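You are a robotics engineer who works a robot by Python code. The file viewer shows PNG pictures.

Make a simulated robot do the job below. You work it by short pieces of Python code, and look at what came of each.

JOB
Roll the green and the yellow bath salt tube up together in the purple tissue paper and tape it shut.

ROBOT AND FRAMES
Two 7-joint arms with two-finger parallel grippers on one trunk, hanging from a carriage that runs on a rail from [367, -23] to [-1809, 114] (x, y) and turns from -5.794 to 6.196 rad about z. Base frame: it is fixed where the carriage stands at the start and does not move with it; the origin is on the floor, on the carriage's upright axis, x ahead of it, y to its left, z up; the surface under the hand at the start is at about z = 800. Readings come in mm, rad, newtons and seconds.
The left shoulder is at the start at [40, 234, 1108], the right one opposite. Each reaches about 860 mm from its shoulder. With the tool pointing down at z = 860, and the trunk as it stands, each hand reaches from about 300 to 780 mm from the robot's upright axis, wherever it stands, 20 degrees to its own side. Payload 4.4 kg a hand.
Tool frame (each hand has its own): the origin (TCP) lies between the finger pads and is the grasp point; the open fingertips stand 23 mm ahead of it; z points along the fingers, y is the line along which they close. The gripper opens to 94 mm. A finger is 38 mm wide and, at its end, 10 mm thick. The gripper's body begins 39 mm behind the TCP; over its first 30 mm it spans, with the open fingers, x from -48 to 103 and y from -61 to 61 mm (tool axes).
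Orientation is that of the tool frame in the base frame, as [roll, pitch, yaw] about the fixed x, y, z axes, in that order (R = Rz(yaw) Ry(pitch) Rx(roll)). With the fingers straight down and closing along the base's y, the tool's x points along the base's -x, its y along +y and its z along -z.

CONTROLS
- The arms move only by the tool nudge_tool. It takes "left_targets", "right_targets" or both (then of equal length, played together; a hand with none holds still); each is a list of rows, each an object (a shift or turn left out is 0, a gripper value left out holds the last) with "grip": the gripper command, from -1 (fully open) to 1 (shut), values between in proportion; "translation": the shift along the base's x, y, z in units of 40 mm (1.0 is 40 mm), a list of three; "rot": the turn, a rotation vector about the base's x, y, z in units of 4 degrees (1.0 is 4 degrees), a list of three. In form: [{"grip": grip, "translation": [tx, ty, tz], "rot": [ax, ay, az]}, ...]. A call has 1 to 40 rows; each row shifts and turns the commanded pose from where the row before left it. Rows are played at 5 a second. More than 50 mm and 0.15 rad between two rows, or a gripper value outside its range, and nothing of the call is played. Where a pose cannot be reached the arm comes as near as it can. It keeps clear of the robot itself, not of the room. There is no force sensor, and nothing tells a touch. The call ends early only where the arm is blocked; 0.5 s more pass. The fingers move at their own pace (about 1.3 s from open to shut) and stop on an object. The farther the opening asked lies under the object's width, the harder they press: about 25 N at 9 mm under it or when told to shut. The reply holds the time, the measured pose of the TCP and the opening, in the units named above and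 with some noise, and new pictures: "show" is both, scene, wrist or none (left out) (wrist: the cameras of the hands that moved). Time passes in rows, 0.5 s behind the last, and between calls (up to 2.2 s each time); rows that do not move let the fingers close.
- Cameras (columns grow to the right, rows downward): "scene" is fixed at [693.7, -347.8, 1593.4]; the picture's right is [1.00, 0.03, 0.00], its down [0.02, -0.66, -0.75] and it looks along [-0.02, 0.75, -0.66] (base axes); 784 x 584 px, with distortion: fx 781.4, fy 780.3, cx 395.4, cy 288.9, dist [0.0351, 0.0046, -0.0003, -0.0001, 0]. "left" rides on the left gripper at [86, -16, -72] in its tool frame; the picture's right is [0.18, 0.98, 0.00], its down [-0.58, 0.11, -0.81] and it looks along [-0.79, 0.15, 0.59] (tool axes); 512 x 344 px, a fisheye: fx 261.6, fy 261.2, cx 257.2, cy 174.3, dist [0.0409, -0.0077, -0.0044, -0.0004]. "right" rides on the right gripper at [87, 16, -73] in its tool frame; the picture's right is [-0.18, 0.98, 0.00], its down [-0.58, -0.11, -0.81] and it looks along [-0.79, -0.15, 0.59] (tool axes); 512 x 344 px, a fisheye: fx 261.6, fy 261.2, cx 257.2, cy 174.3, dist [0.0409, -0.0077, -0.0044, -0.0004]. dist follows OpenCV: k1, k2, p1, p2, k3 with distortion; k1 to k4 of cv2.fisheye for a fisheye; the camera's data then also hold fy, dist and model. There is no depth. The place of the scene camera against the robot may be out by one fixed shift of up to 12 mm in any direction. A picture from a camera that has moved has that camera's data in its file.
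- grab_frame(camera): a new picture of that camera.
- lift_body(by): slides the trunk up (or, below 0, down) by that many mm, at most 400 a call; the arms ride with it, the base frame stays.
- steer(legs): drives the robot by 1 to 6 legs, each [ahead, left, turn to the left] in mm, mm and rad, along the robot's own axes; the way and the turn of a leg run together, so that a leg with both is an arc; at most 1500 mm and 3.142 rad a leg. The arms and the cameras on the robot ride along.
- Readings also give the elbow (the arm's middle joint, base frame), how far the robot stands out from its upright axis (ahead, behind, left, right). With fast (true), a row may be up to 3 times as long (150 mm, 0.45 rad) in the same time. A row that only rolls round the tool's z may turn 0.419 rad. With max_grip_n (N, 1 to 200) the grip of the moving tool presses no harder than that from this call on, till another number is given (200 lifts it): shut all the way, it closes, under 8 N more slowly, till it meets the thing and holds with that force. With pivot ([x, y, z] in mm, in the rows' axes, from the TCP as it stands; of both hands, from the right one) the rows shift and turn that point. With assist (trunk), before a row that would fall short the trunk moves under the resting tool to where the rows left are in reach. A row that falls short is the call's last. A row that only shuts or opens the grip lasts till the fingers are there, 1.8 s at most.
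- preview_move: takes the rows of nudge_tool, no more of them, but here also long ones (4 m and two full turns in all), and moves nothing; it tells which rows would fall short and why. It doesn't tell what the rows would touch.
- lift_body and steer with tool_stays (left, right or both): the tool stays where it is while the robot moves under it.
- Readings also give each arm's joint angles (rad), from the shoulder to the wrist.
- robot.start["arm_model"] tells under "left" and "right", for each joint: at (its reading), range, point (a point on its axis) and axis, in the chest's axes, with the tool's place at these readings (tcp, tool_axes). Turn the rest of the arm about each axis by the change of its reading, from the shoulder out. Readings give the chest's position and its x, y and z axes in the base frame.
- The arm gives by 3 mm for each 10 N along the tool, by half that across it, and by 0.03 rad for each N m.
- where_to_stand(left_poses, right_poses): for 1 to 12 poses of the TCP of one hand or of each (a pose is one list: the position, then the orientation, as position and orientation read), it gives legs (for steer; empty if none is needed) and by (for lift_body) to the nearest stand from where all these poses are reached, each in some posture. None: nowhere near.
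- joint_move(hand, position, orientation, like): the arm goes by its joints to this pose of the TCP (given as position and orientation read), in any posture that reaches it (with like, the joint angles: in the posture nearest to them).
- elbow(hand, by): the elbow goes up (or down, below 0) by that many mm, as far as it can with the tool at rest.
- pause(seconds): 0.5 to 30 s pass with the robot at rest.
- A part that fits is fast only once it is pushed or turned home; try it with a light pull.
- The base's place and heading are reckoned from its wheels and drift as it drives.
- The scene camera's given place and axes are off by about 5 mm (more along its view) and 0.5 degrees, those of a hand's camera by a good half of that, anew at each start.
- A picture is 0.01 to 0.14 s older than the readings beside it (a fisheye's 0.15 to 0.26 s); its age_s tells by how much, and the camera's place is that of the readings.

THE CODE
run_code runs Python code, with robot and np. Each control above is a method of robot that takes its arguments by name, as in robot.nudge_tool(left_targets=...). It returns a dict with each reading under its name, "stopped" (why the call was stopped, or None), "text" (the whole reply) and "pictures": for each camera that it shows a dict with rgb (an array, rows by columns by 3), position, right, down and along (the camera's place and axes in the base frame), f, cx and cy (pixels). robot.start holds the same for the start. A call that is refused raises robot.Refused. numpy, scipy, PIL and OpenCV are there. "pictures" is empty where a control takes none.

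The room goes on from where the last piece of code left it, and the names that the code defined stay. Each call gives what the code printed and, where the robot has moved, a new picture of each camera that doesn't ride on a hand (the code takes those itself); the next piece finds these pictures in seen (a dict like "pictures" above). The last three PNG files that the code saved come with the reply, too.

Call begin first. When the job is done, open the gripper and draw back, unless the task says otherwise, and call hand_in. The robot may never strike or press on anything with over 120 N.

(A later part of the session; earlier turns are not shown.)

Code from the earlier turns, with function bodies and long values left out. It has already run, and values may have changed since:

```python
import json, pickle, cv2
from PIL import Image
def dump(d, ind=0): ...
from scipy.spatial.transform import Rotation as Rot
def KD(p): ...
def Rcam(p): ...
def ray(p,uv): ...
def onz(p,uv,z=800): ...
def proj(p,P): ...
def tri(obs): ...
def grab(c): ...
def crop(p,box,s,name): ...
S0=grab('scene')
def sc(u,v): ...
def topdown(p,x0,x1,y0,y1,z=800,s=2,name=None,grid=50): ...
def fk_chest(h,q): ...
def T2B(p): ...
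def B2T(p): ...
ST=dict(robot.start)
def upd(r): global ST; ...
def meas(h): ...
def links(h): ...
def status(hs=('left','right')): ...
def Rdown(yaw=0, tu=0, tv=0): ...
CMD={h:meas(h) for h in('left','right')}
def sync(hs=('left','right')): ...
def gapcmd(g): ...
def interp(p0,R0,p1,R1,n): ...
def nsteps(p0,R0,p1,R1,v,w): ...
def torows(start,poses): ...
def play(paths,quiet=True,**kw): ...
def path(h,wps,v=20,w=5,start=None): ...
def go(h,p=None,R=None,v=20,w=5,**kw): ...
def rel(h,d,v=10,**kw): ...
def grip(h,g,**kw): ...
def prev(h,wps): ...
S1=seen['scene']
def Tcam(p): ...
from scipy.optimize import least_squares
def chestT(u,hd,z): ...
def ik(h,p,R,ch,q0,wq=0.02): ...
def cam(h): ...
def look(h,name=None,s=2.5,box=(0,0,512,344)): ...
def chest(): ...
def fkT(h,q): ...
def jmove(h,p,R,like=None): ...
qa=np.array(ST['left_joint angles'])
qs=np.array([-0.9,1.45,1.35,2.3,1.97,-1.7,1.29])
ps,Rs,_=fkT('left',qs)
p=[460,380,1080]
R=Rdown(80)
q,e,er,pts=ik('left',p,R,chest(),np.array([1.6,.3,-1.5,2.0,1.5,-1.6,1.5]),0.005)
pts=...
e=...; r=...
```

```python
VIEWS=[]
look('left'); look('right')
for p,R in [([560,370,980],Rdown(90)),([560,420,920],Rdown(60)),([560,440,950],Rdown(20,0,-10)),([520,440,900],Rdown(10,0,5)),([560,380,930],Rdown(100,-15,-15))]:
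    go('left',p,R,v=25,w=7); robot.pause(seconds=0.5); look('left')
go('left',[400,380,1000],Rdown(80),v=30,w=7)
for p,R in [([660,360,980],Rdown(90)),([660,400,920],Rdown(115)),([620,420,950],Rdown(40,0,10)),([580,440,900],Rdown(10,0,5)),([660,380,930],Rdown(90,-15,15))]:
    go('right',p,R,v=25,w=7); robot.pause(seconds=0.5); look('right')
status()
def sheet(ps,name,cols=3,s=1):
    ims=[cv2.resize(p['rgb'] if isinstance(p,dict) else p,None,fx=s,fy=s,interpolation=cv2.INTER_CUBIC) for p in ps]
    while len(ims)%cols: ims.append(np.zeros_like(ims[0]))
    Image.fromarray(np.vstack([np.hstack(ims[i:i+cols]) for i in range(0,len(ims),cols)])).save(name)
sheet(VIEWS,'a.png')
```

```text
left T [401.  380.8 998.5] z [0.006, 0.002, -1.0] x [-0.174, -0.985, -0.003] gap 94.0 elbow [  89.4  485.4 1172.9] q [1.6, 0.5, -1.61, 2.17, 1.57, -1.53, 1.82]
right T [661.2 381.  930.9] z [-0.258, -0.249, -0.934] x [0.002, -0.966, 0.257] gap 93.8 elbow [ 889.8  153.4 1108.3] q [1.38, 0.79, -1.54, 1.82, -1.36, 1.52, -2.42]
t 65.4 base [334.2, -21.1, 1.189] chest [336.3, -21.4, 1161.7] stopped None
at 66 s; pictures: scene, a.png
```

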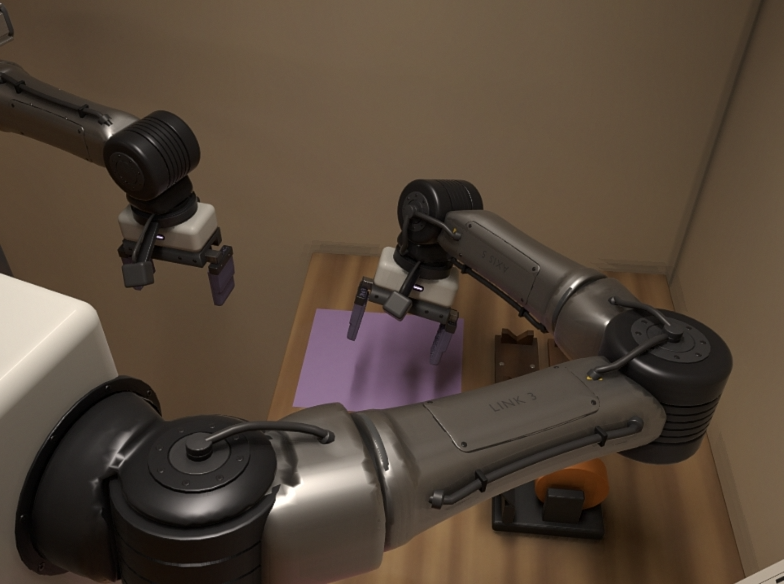

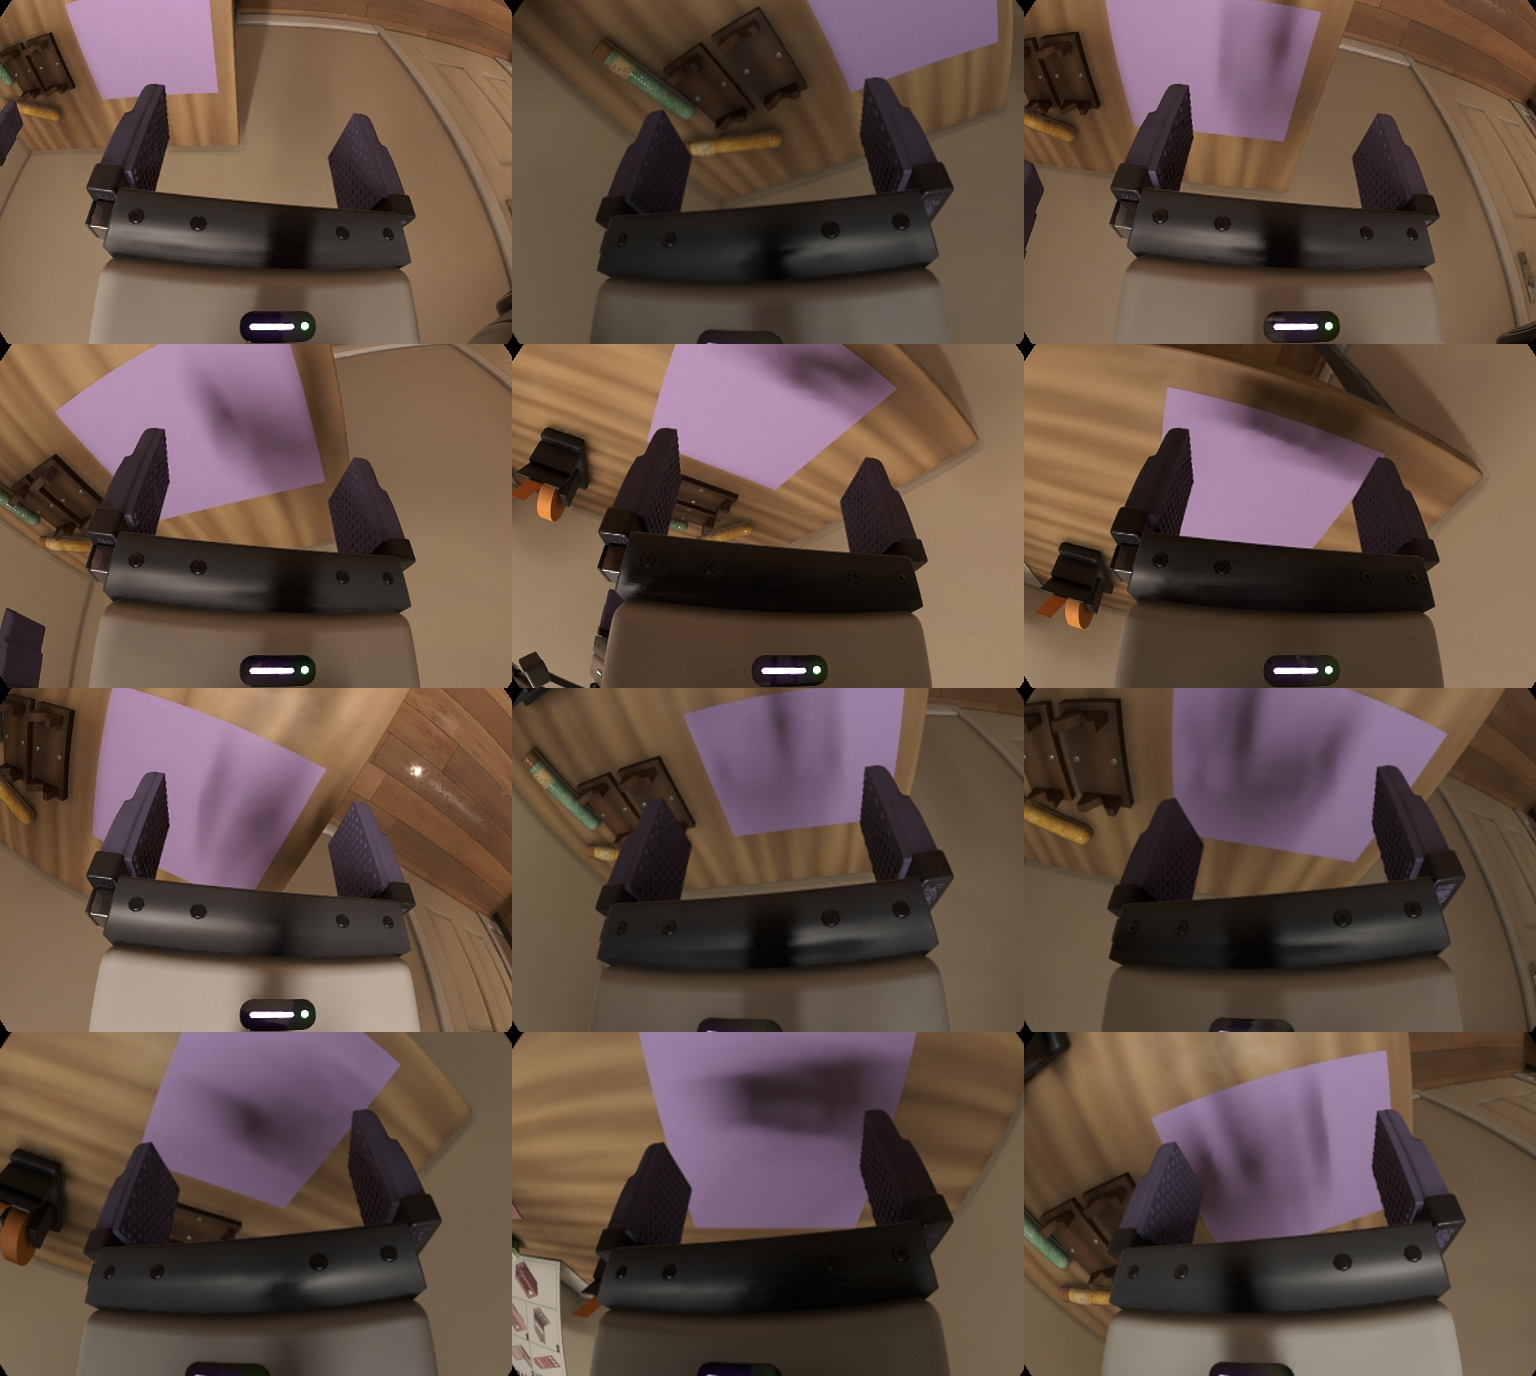

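```python
from scipy import ndimage as ndi
def edgepts(p):
    im=p['rgb'].astype(float); r,g,b=im[...,0],im[...,1],im[...,2]
    s=(b-g)/(r+g+b+1)
    s=ndi.gaussian_filter(s,0.7)
    pur=(s>0.03)&(b>95); wood=(s<-0.05)&(r>60)
    dark=ndi.binary_dilation(r<75,iterations=4)
    from skimage import measure
    return s,pur,wood,dark
def edgepts(p):
    im=p['rgb'].astype(float); r,g,b=im[...,0],im[...,1],im[...,2]
    s=ndi.gaussian_filter((b-g)/(r+g+b+1),0.7)
    pur=(s>0.03)&(b>100); wood=(s<-0.05)&(r>70)
    ok=ndi.binary_dilation(pur,iterations=3)&ndi.binary_dilation(wood,iterations=3)&~ndi.binary_dilation(r<72,iterations=5)
    lv=-0.008; pts=[]
    a=s[:,:-1]-lv;c=s[:,1:]-lv; m=(a*c<0)&ok[:,:-1]; y,x=np.nonzero(m); pts.append(np.c_[x+a[m]/(a[m]-c[m]),y])
    a=s[:-1]-lv;c=s[1:]-lv; m=(a*c<0)&ok[:-1]; y,x=np.nonzero(m); pts.append(np.c_[x,y+a[m]/(a[m]-c[m])])
    return np.vstack(pts)
def fixcam(p,d):
    q=dict(p); Rc=Rcam(p); Rn=Rc@Rot.from_rotvec(np.radians(d[3:])).as_matrix()
    q['position']=np.array(p['position'])+Rc@d[:3]; q['right'],q['down'],q['along']=Rn.T
    return q
CALV=list(VIEWS); EP=[edgepts(p)[::4] for p in CALV]; print([len(e) for e in EP])
sp=Tcam(S1); sp['hand']='scene'; CALV.append(sp); EP.append(edgepts(sp)[::3])
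def resid(x,per=False):
    cu,cv,a,L,W,z=x[:6]; out=[]
    for p,e in zip(CALV,EP):
        d={'left':x[6:12],'right':x[12:18],'scene':x[18:24]}[p['hand']]
        P=onz(fixcam(p,d),e,z)[:,:2]-[cu,cv]
        c,s=np.cos(a),np.sin(a); U=P[:,0]*c+P[:,1]*s; V=-P[:,0]*s+P[:,1]*c
        out.append(np.maximum(abs(U)-L/2,abs(V)-W/2))
    if per: return out
    return np.r_[np.concatenate(out)/3,x[6:9]/2.5,x[9:12]/.3,x[12:15]/2.5,x[15:18]/.3,x[18:21]/8,x[21:24]/.5]
x0=np.r_[632,450,0,214,187,800,np.zeros(18)]
s=least_squares(resid,x0,loss='soft_l1',f_scale=0.5)
print(np.round(s.x,2).tolist()); print([(round(float(np.median(r)),2),round(float(np.median(abs(r))),2)) for r in resid(s.x,True)])
CAL={'left':s.x[6:12],'right':s.x[12:18],'scene':s.x[18:24]}
```

```text
[84, 84, 123, 149, 119, 55, 150, 133, 135, 116, 82, 117]
[634.39, 450.09, -0.01, 220.8, 189.49, 800.62, 1.9, 3.12, -8.73, 0.2, -0.29, 0.09, 2.02, 3.16, 3.22, 0.39, 0.09, 0.15, 1.37, -13.34, 0.91, -0.14, 0.2, -0.14]
[(-0.22, 0.26), (-0.39, 0.41), (0.31, 0.36), (-0.03, 0.16), (-0.13, 0.26), (0.21, 0.56), (0.06, 0.11), (-0.18, 0.22), (-0.07, 0.33), (-0.01, 0.33), (-0.13, 0.33), (0.34, 0.44), (0.01, 0.13)]
at 66 s; pictures: none, as the robot has not moved
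```

```python
NV=len(CALV)
def resid2(x,per=False):
    cu,cv,a,L,W,z=x[:6]; out=[]
    for i,(p,e) in enumerate(zip(CALV,EP)):
        k={'left':0,'right':1,'scene':2}[p['hand']]
        d=x[6+6*k:12+6*k]+x[27+6*i:33+6*i]
        P3=onz(fixcam(p,d),e,z); P=P3[:,:2]-[cu,cv]
        c,s=np.cos(a),np.sin(a); U=P[:,0]*c+P[:,1]*s; V=-P[:,0]*s+P[:,1]*c
        mmpp=np.linalg.norm(P3-p['position'],axis=1)/p['f']
        out.append(np.maximum(abs(U)-L/2,abs(V)-W/2)/mmpp-x[24+k])
    if per: return out
    pv=x[27:].reshape(-1,6)
    return np.r_[np.concatenate(out)/1.5,x[6:9]/2,x[9:12]/.25,x[12:15]/2,x[15:18]/.25,x[18:21]/8,x[21:24]/.5,x[24:27]/.7,(pv[:,:3]/.4).ravel(),(pv[:,3:]/.08).ravel()]
x0=np.r_[634,450,0,220,189,800,np.zeros(21+6*NV)]
s=least_squares(resid2,x0,loss='soft_l1',f_scale=2)
print(np.round(s.x[:27],3).tolist()); print([(round(float(np.median(r)),2),round(float(np.median(abs(r))),2)) for r in resid2(s.x,True)])
print(np.round(np.sqrt(np.diag(np.linalg.inv(s.jac.T@s.jac)))[:27],2).tolist())
CAL={'left':s.x[6:12],'right':s.x[12:18],'scene':s.x[18:24]}
def cam(h):
    p=fixcam(Tcam(grab(h)),CAL[h]); p['hand']=h
    if h!='scene': p['tool']=meas(h)
    return p
# finger check
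def toolpts(h,P): 
    p,R=meas(h); return np.array(P,float)@R.T+p
ims=[]
for h in('left','right'):
    p=cam(h); im=cv2.resize(p['rgb'],None,fx=3,fy=3,interpolation=cv2.INTER_CUBIC); im=np.clip(im*1.6,0,255).astype(np.uint8)
    g=ST[h+'_finger_gap']/2
    for P in toolpts(h,[[sx*19,sy*(g+t),23] for sx in(1,-1) for sy in(1,-1) for t in(0,10)]):
        u=(proj(p,P)+.5)*3; cv2.circle(im,(int(u[0]),int(u[1])),3,(0,255,0),-1)
    ims.append(im[150:700,200:1350])
Image.fromarray(np.vstack(ims)).save('a.png')
```

```text
[634.53, 450.15, -0.005, 221.45, 190.854, 799.494, 0.41, 1.859, -8.243, 0.073, -0.109, 0.292, 2.057, 1.511, 2.76, 0.196, 0.063, 0.099, 0.629, -8.823, -1.098, 0.058, 0.235, -0.159, -0.438, -0.3, -0.083]
[(-0.05, 0.07), (-0.06, 0.08), (0.04, 0.1), (-0.04, 0.09), (-0.02, 0.11), (0.08, 0.11), (-0.01, 0.07), (-0.03, 0.07), (0.01, 0.08), (0.03, 0.1), (-0.03, 0.1), (0.07, 0.11), (0.0, 0.09)]
[0.35, 0.36, 0.0, 1.09, 1.05, 1.23, 0.74, 0.94, 1.24, 0.12, 0.14, 0.12, 0.81, 0.99, 1.01, 0.13, 0.16, 0.12, 4.82, 3.73, 6.59, 0.2, 0.25, 0.18, 0.38, 0.44, 0.5]
at 66 s; pictures: a.png
```

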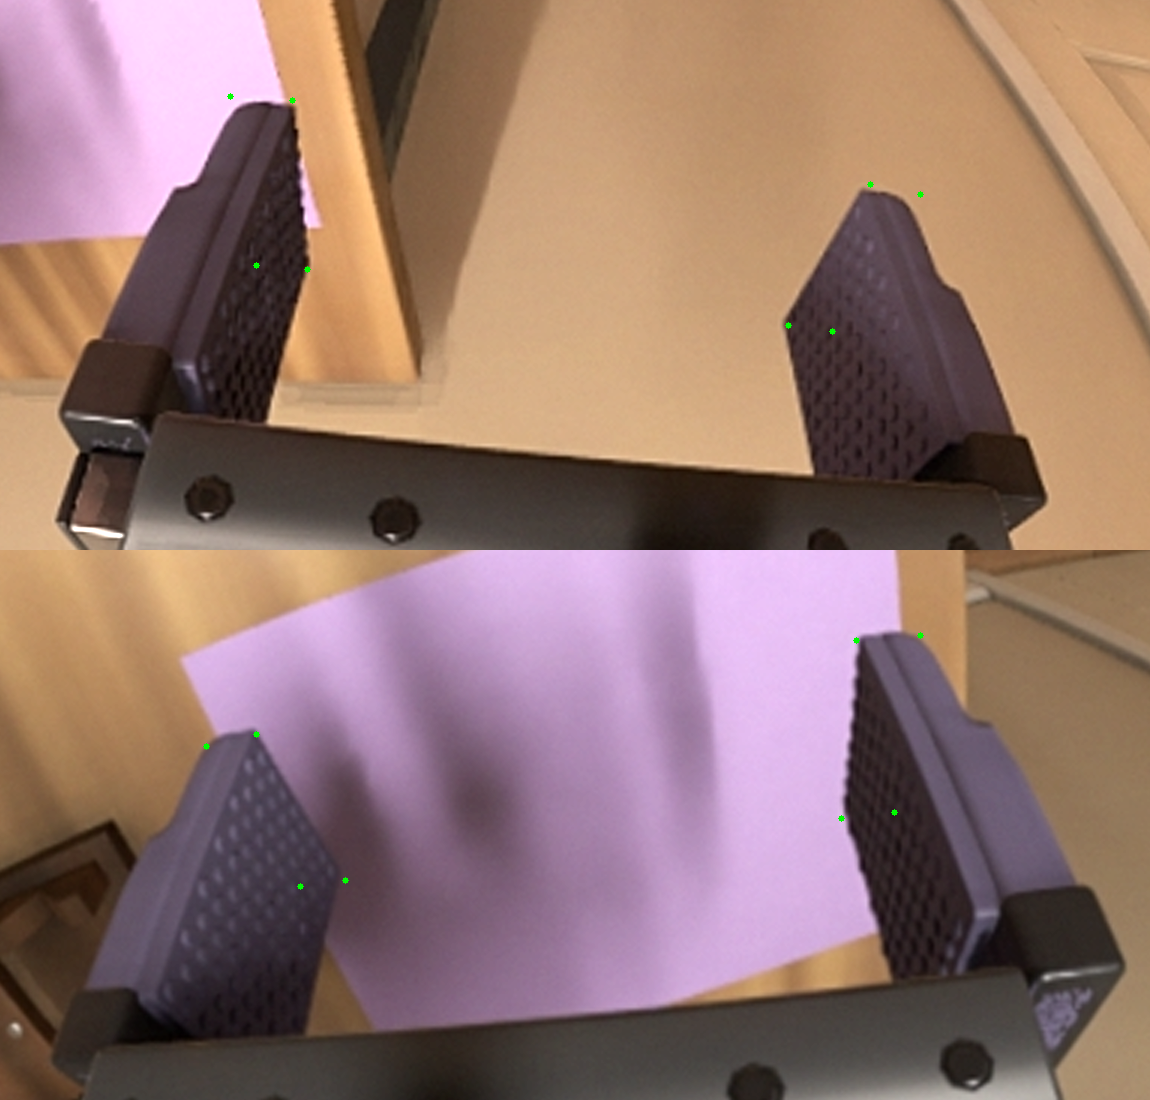

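```python
go('right',[700,330,980],Rdown(60),v=25,w=7)
go('right',[720,250,950],Rdown(10),v=25,w=7); robot.pause(seconds=0.5); D1=look('right','a.png'); status(['right'])
go('right',[800,330,990],Rdown(30),v=25,w=7)
go('right',[900,420,950],Rdown(50),v=25,w=7); robot.pause(seconds=0.5); D2=look('right','b.png'); status(['right'])
```

```text
right T [718.6 249.  951.9] z [0.004, 0.004, -1.0] x [-0.985, -0.173, -0.005] gap 93.8 elbow [ 943.4   14.3 1133.6] q [1.45, 1.2, -1.59, 2.38, -1.7, 1.51, -0.88]
t 69.4 base [334.2, -21.1, 1.189] chest [335.6, -20.4, 1157.2] stopped None
right T [899.6 420.6 951.2] z [0.0, 0.003, -1.0] x [-0.645, -0.764, -0.002] gap 93.8 elbow [ 922.1   96.1 1143.8] q [1.5, 0.98, -1.59, 1.46, -1.6, 1.49, -2.28]
t 72.9 base [334.2, -21.1, 1.189] chest [334.2, -20.5, 1154.1] stopped None
at 73 s; pictures: scene, a.png, b.png
```

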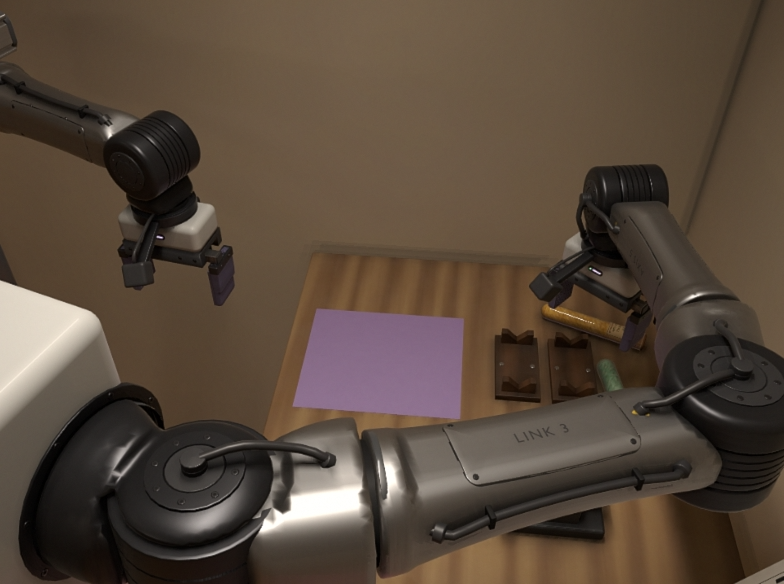

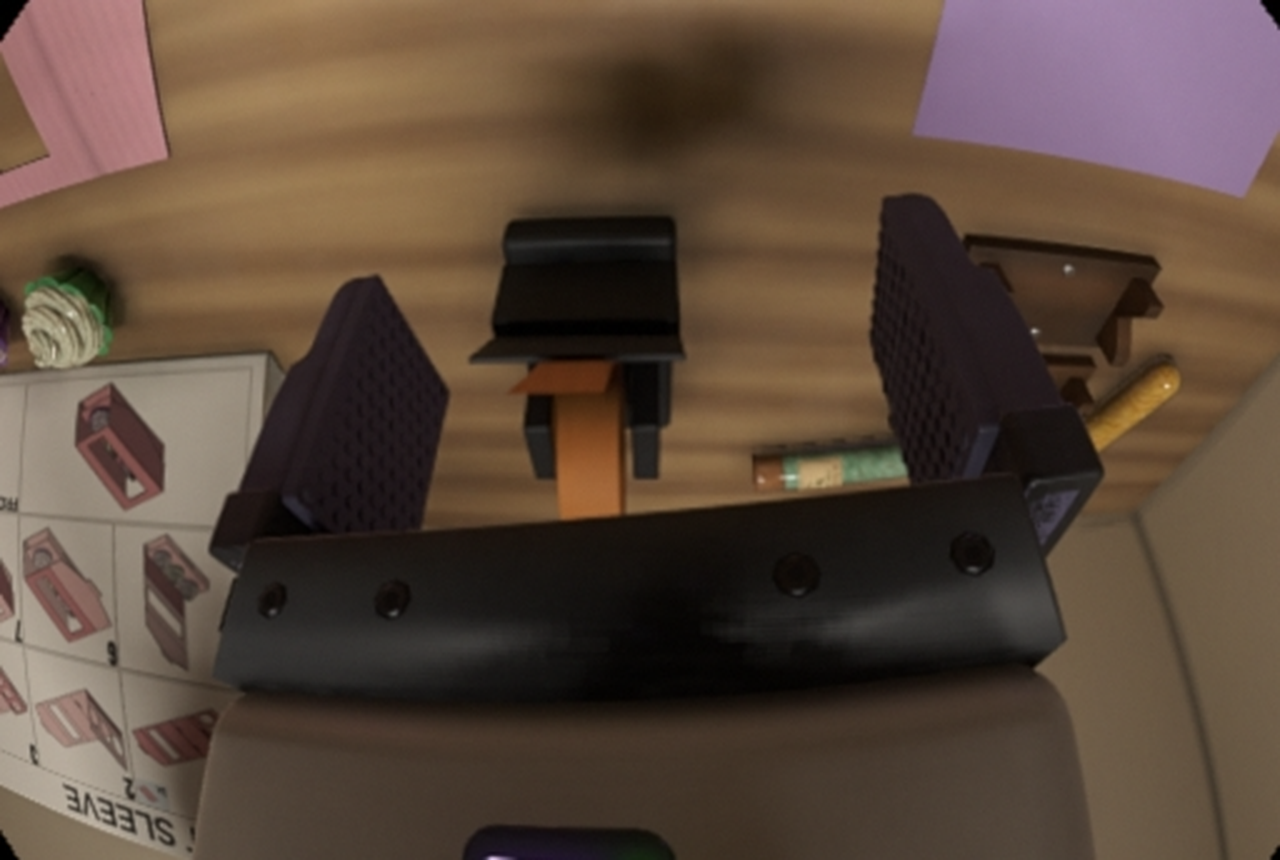

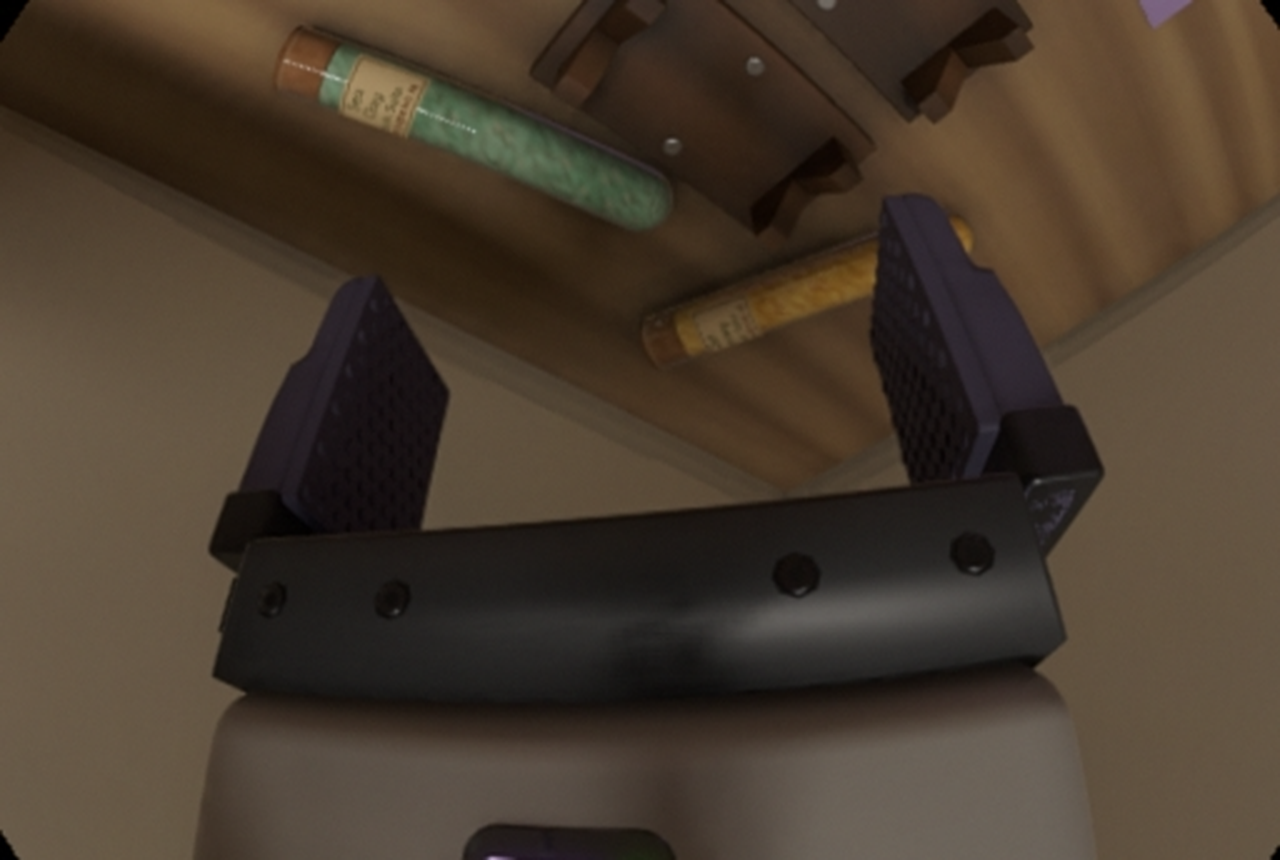

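```python
cS=fixcam(Tcam(S0),CAL['scene'])
def a7(u,v): return (450+(u+.5)/7-.5,410+(v+.5)/7-.5)
def w(u,v,s=2.5): return ((u+.5)/s-.5,(v+.5)/s-.5)
print('tape tip +v',tri([(cS,a7(158,133)),(D1,w(607,391))]))
print('tape tip -v',tri([(cS,a7(147,257)),(D1,w(510,393))]))
for nm,uv,v in[('root +v',a7(400,372),None),('root -v',a7(397,498),None)]:
    pass
t1=tri([(cS,a7(158,133)),(D1,w(607,391))])[0]; t2=tri([(cS,a7(147,257)),(D1,w(510,393))])[0]
def onv(p,uv,v):
    d=ray(p,uv)[0]; o=np.array(p['position']); return o+d*(v-o[1])/d[1]
def onu(p,uv,u):
    d=ray(p,uv)[0]; o=np.array(p['position']); return o+d*(u-o[0])/d[0]
r1=onv(cS,a7(400,372),t1[1]); r2=onv(cS,a7(397,498),t2[1]); print(r1,r2,np.linalg.norm(r1-t1),np.linalg.norm(r2-t2))
print('plate',tri([(cS,a7(328,192)),(D1,w(685,356))]),tri([(cS,a7(332,560)),(D1,w(471,358))]))
im=topdown(D2,840,1060,280,620,z=811.5,s=3,name='a.png',grid=20)
im=topdown(cS,840,1060,280,620,z=811.5,s=3,name='b.png',grid=20)
```

```text
tape tip +v (array([753.9, 242.4, 921.8]), [0.1, 0.1])
tape tip -v (array([752.8, 218.6, 922.3]), [0.4, 0.4])
[796.8 242.4 865.6] [795.9 218.6 865.1] 70.68427144423107 71.6707212775296
plate (array([783.8, 264.1, 882.5]), [0.2, 0.2]) (array([784.1, 195.3, 881.1]), [0.1, 0.1])
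at 73 s; pictures: a.png, b.png
```

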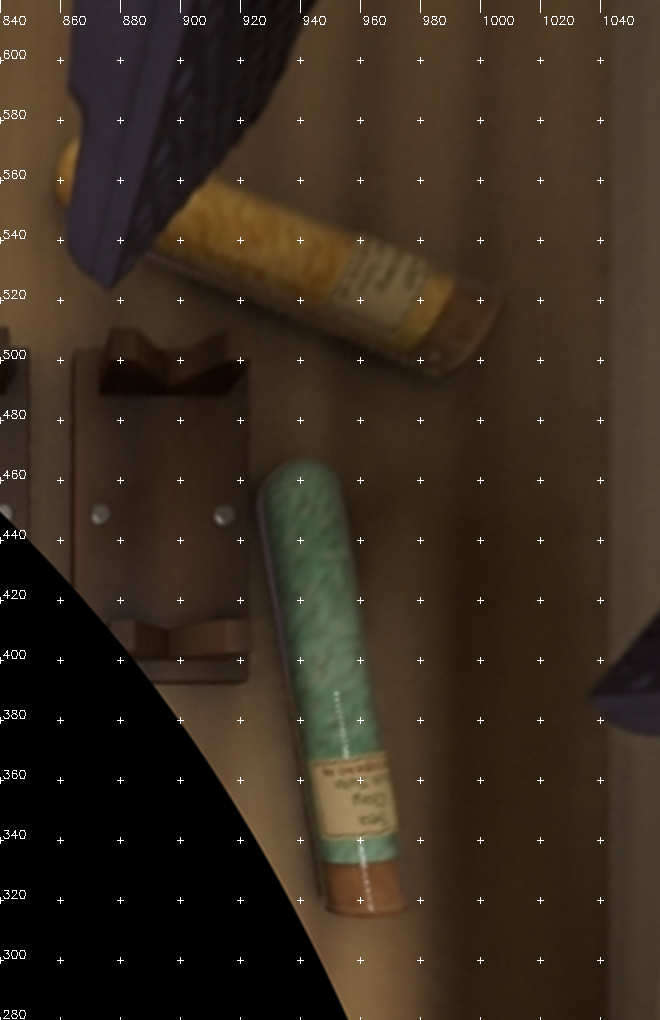

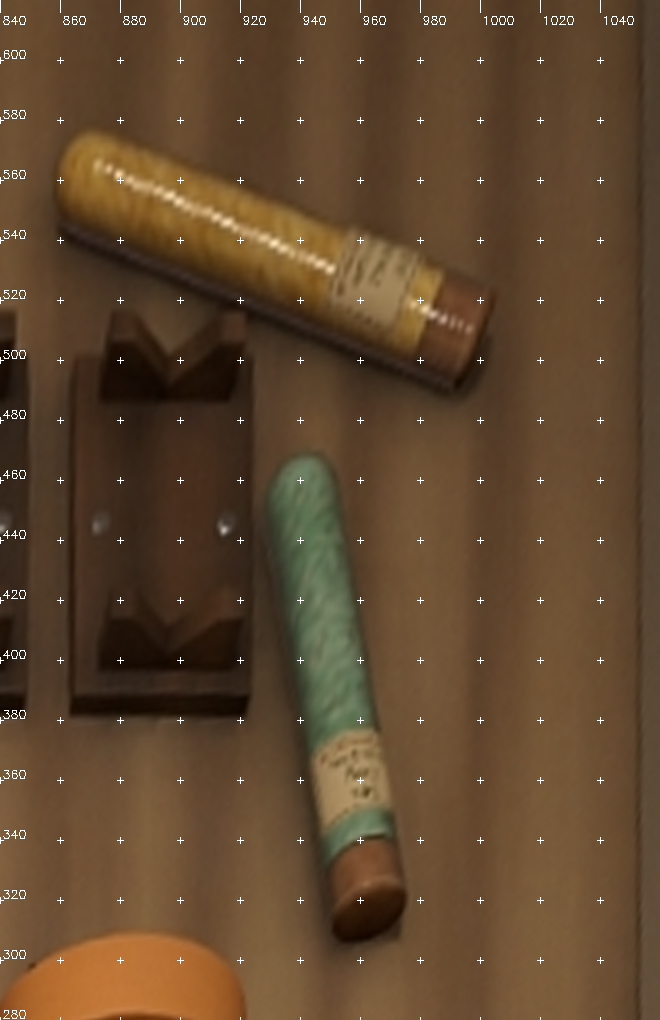

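```python
go('right',[760,430,960],Rdown(90),v=25,w=7)
grip('right',0,max_grip_n=10)
go('right',[580,450,860],Rdown(90),v=20,w=7)
go('right',[580,450,830],v=8)
def avg(h,n=3):
    P=[]
    for i in range(n):
        upd(robot.pause(seconds=0.5)); P.append(meas(h)[0])
    return np.mean(P,0),np.std(P,0)
print(avg('right',4)); status(['right'])
for i in range(9):
    rel('right',[0,0,-1]); print(CMD['right'][0],meas('right')[0],ST['chest position'])
    if meas('right')[0][2]-CMD['right'][0][2]>2.5: break
look('right','a.png');
```

```text
(array([581.7, 450.5, 830.2]), array([0., 0., 0.]))
right T [581.6 450.5 830.2] z [0.003, 0.004, -1.0] x [-0.001, -1.0, -0.004] gap 0.2 elbow [ 816.6  234.7 1064.8] q [1.28, 0.48, -1.66, 1.68, -1.86, 1.38, -2.22]
t 87.0 base [334.2, -21.1, 1.189] chest [335.5, -20.2, 1165.3] stopped None
[580. 450. 829.] [581.7 450.5 830.2] [335.5, -20.2, 1165.3]
[580. 450. 828.] [580.7 450.2 827.9] [335.5, -20.2, 1165.3]
[580. 450. 827.] [582.7 451.1 827.4] [335.5, -20.2, 1165.3]
[580. 450. 826.] [581.2 449.7 824.9] [335.4, -20.2, 1165.3]
[580. 450. 825.] [581.3 449.8 824.9] [335.5, -20.2, 1165.3]
[580. 450. 824.] [580.9 450.  824.5] [335.4, -20.2, 1165.3]
[580. 450. 823.] [581.2 450.  824.5] [335.4, -20.1, 1165.3]
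[580. 450. 822.] [581.  450.2 824.4] [335.8, -20.1, 1165.3]
[580. 450. 821.] [581.  450.3 824.3] [335.7, -20.1, 1165.3]
at 90 s; pictures: scene, a.png
```

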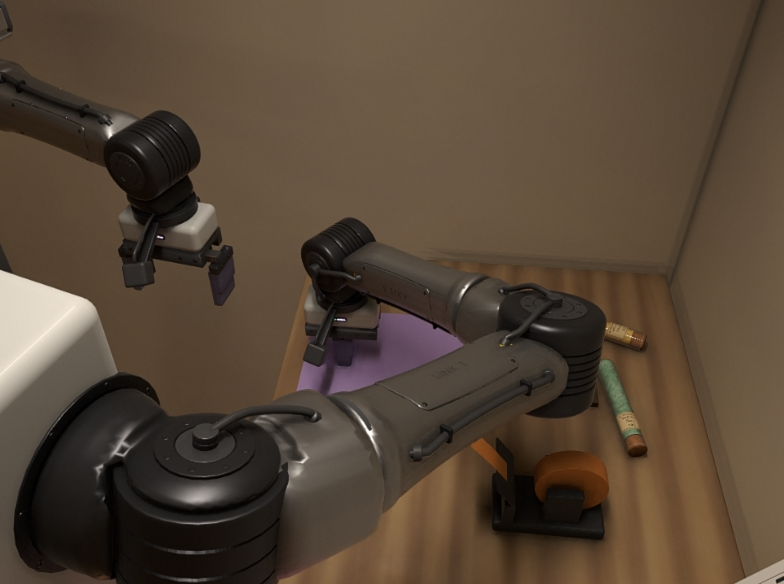

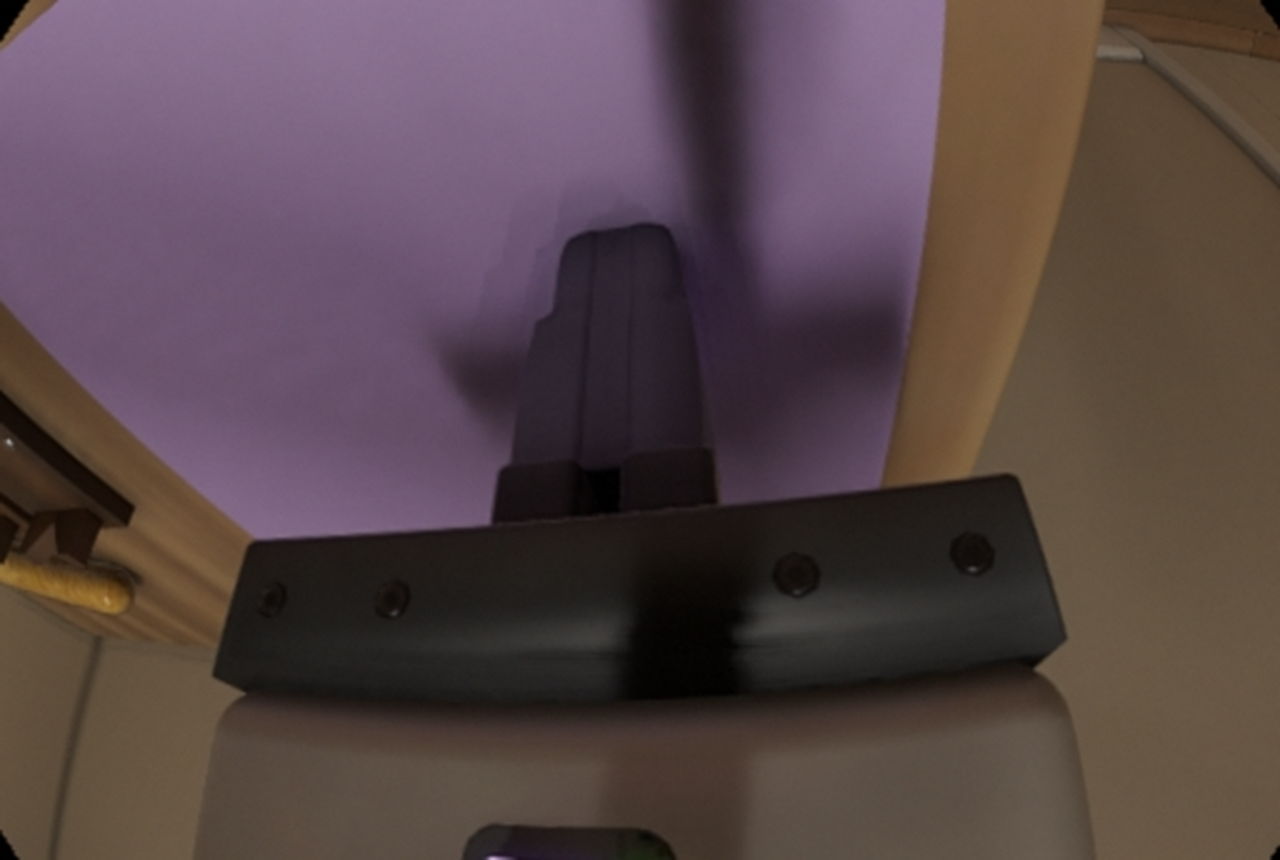

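```python
rel('right',[0,0,1.8]); print(CMD['right'][0],meas('right')[0])
rel('right',[-20,0,0],v=4); print(CMD['right'][0],meas('right')[0])
p=look('right','a.png'); topdown(p,450,800,330,600,z=801,s=3,name='b.png',grid=20);
```

```text
[580.  450.  822.8] [581.  450.3 824.4]
[560.  450.  822.8] [562.  449.7 824.9]
at 92 s; pictures: scene, a.png, b.png
```

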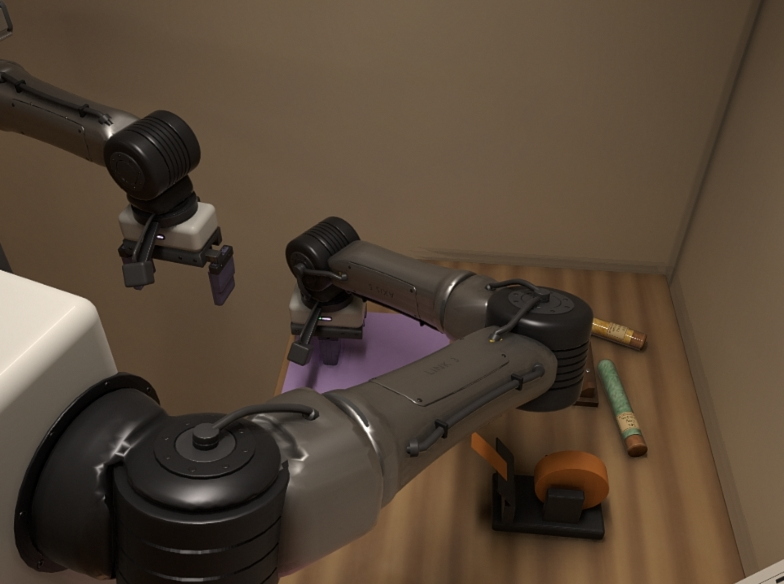

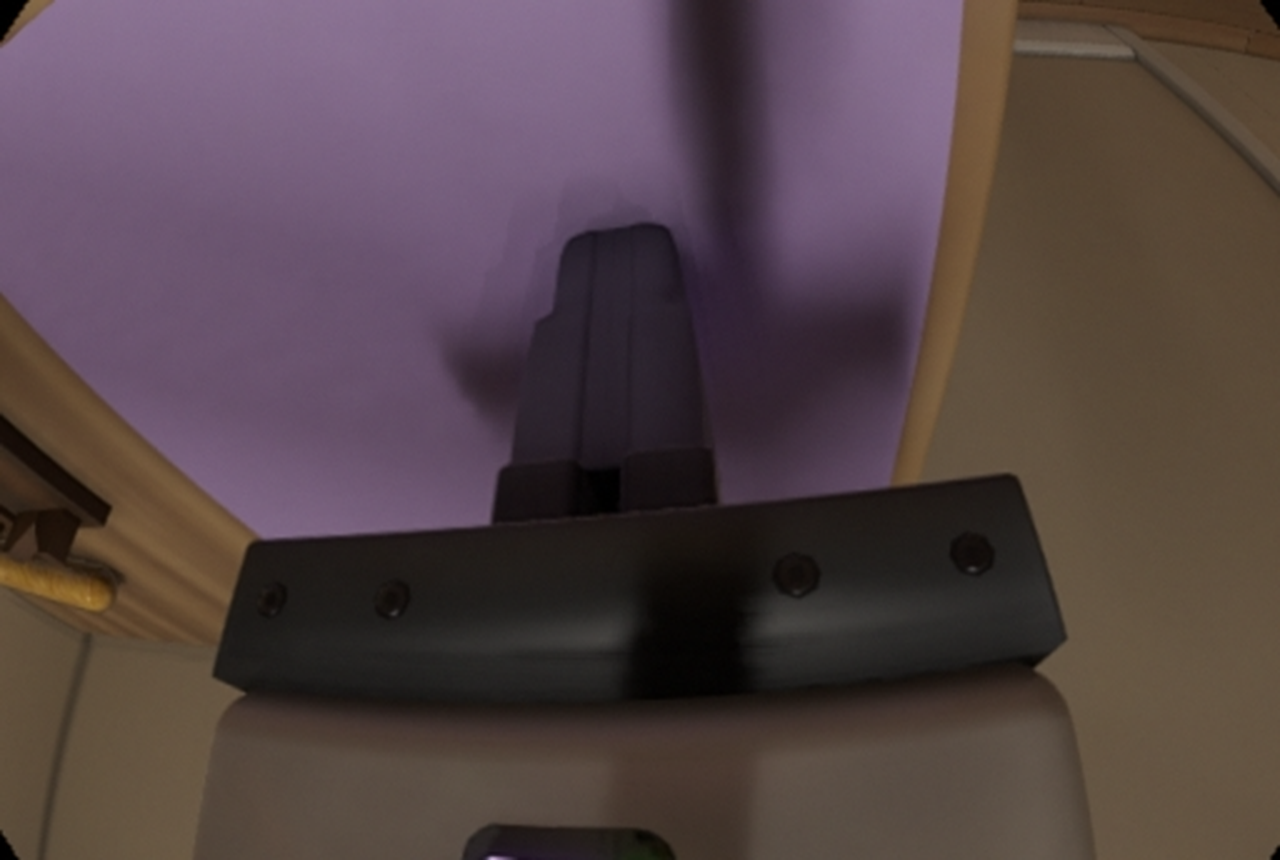

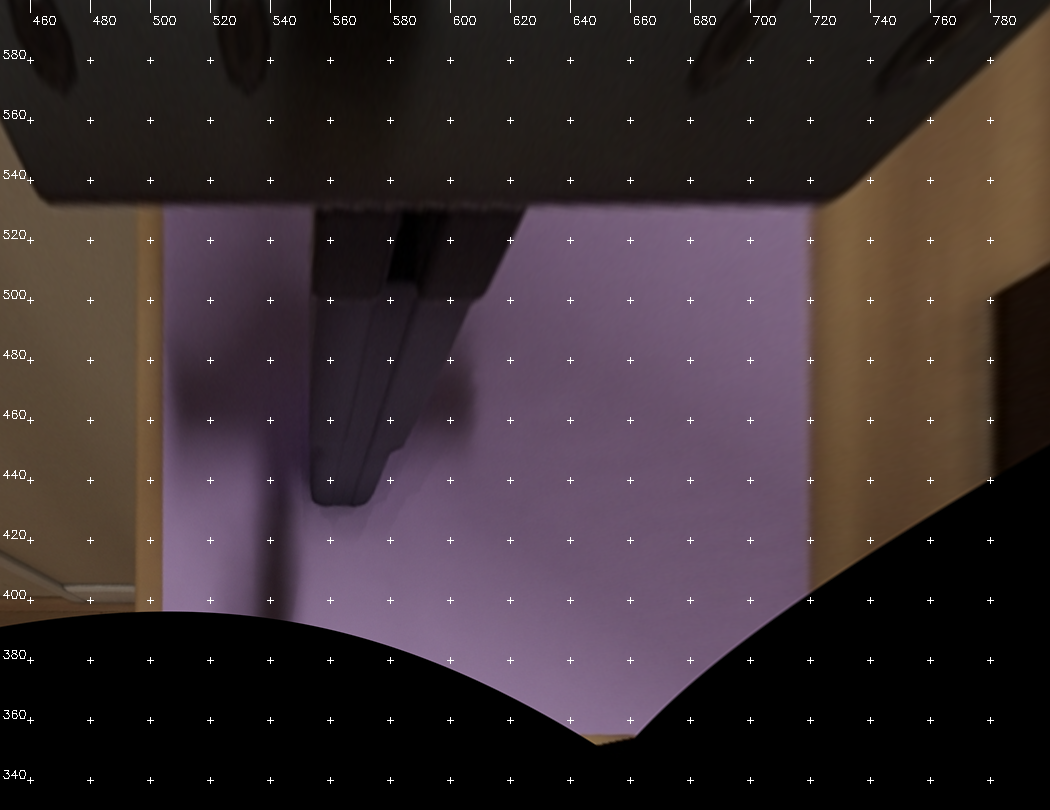

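```python
CAMT={'left':np.array([86,-16,-80.]),'right':np.array([87,16,-73.])}
VIEWT={'left':np.array([-0.52,0.095,0.85]),'right':np.array([-0.52,-0.095,0.85])}
def lookpose(h,campos,target,xhint=(0,0,1)):
    d=np.array(target,float)-campos; d/=np.linalg.norm(d)
    a=VIEWT[h]/np.linalg.norm(VIEWT[h])
    def fr(a,x):
        x=np.array(x,float); x=x-a*(a@x); x/=np.linalg.norm(x); return np.array([a,x,np.cross(a,x)]).T
    R=fr(d,xhint)@fr(a,[1,0,0]).T
    return np.array(campos,float)-R@CAMT[h],R
def check(h,p,R):
    q,e,er,pts=ik(h,p,R,chest(),np.array(ST[h+'_joint angles']),0.005)
    print(h,'p',np.array(p),'z',np.round(R[:,2],2).tolist(),'x',np.round(R[:,0],2).tolist(),'q',np.round(q,2).tolist(),'err',round(e,1),round(er,1),'elbow',pts[3],'wrist',pts[5])
pL,RL=lookpose('left',[350,230,900],[480,400,790],(0,0,-1)); check('left',pL,RL)
pL,RL=lookpose('left',[350,230,900],[480,400,790],(-1,-1,0)); check('left',pL,RL)
pL,RL=lookpose('left',[380,230,880],[480,400,790],(0,-1,1)); check('left',pL,RL)
pL,RL=lookpose('left',[380,230,880],[480,400,790],(-1,0,0)); check('left',pL,RL)
```

```text
left p [414.8 326.2 875.6] z [0.4, 0.34, -0.85] x [-0.52, -0.68, -0.52] q [1.34, 0.45, -1.94, 2.41, 0.51, -1.41, 1.76] err 0.0 0.0 elbow [ 103.1  476.6 1074.3] wrist [ 349.4  270.3 1012.8]
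left p [422.1 321.  876.3] z [0.28, 0.43, -0.86] x [-0.7, -0.52, -0.49] q [1.46, 0.28, -2.04, 2.37, 0.62, -1.52, 1.69] err 0.0 0.0 elbow [ 166.2  482.4 1111.1] wrist [ 376.4  251.  1015. ]
left p [413.  317.7 807.4] z [0.72, 0.69, 0.06] x [0.39, -0.48, 0.79] q [-0.44, 0.16, -0.55, 2.06, 1.13, 0.08, 1.25] err 0.0 0.0 elbow [ 43.9  -1.2 816.6] wrist [296.7 205.4 797.4]
left p [460.4 310.  845.6] z [-0.07, 0.82, -0.56] x [-1.0, -0.06, 0.03] q [1.61, -0.34, -2.35, 2.05, 0.98, -1.82, 1.36] err 0.0 0.0 elbow [ 372.8  396.2 1158. ] wrist [471.  176.5 936.6]
at 92 s; pictures: none, as the robot has not moved
```

```python
pL,RL=lookpose('left',[330,230,900],[480,420,790],(0,0,-1))
go('left',pL,RL,v=20,w=6); status(['left'])
a=look('left')
rel('right',[-20,0,0],v=4); b=look('left')
rel('right',[-20,0,0],v=4); c=look('left','b.png',4,(100,0,420,220)); d=look('right')
sheet([a,b,c,d],'a.png',2,1.5); status()
```

```text
left T [397.7 325.5 881. ] z [0.434, 0.372, -0.821] x [-0.509, -0.65, -0.564] gap 94.0 elbow [  84.4  478.  1078.5] q [1.37, 0.5, -1.97, 2.48, 0.45, -1.41, 1.77]
t 93.9 base [334.1, -21.1, 1.189] chest [336.9, -22.2, 1158.2] stopped None
left T [398.1 325.7 881.4] z [0.433, 0.37, -0.822] x [-0.509, -0.652, -0.562] gap 94.0 elbow [  86.9  476.  1080.9] q [1.37, 0.5, -1.96, 2.48, 0.46, -1.41, 1.77]
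right T [522.  449.6 824.5] z [0.004, 0.006, -1.0] x [-0.002, -1.0, -0.006] gap 0.2 elbow [ 781.6  255.4 1052.2] q [1.27, 0.37, -1.66, 1.68, -1.88, 1.41, -2.11]
t 96.6 base [334.2, -21.1, 1.189] chest [336.8, -22.2, 1158.3] stopped None
at 97 s; pictures: scene, b.png, a.png
```

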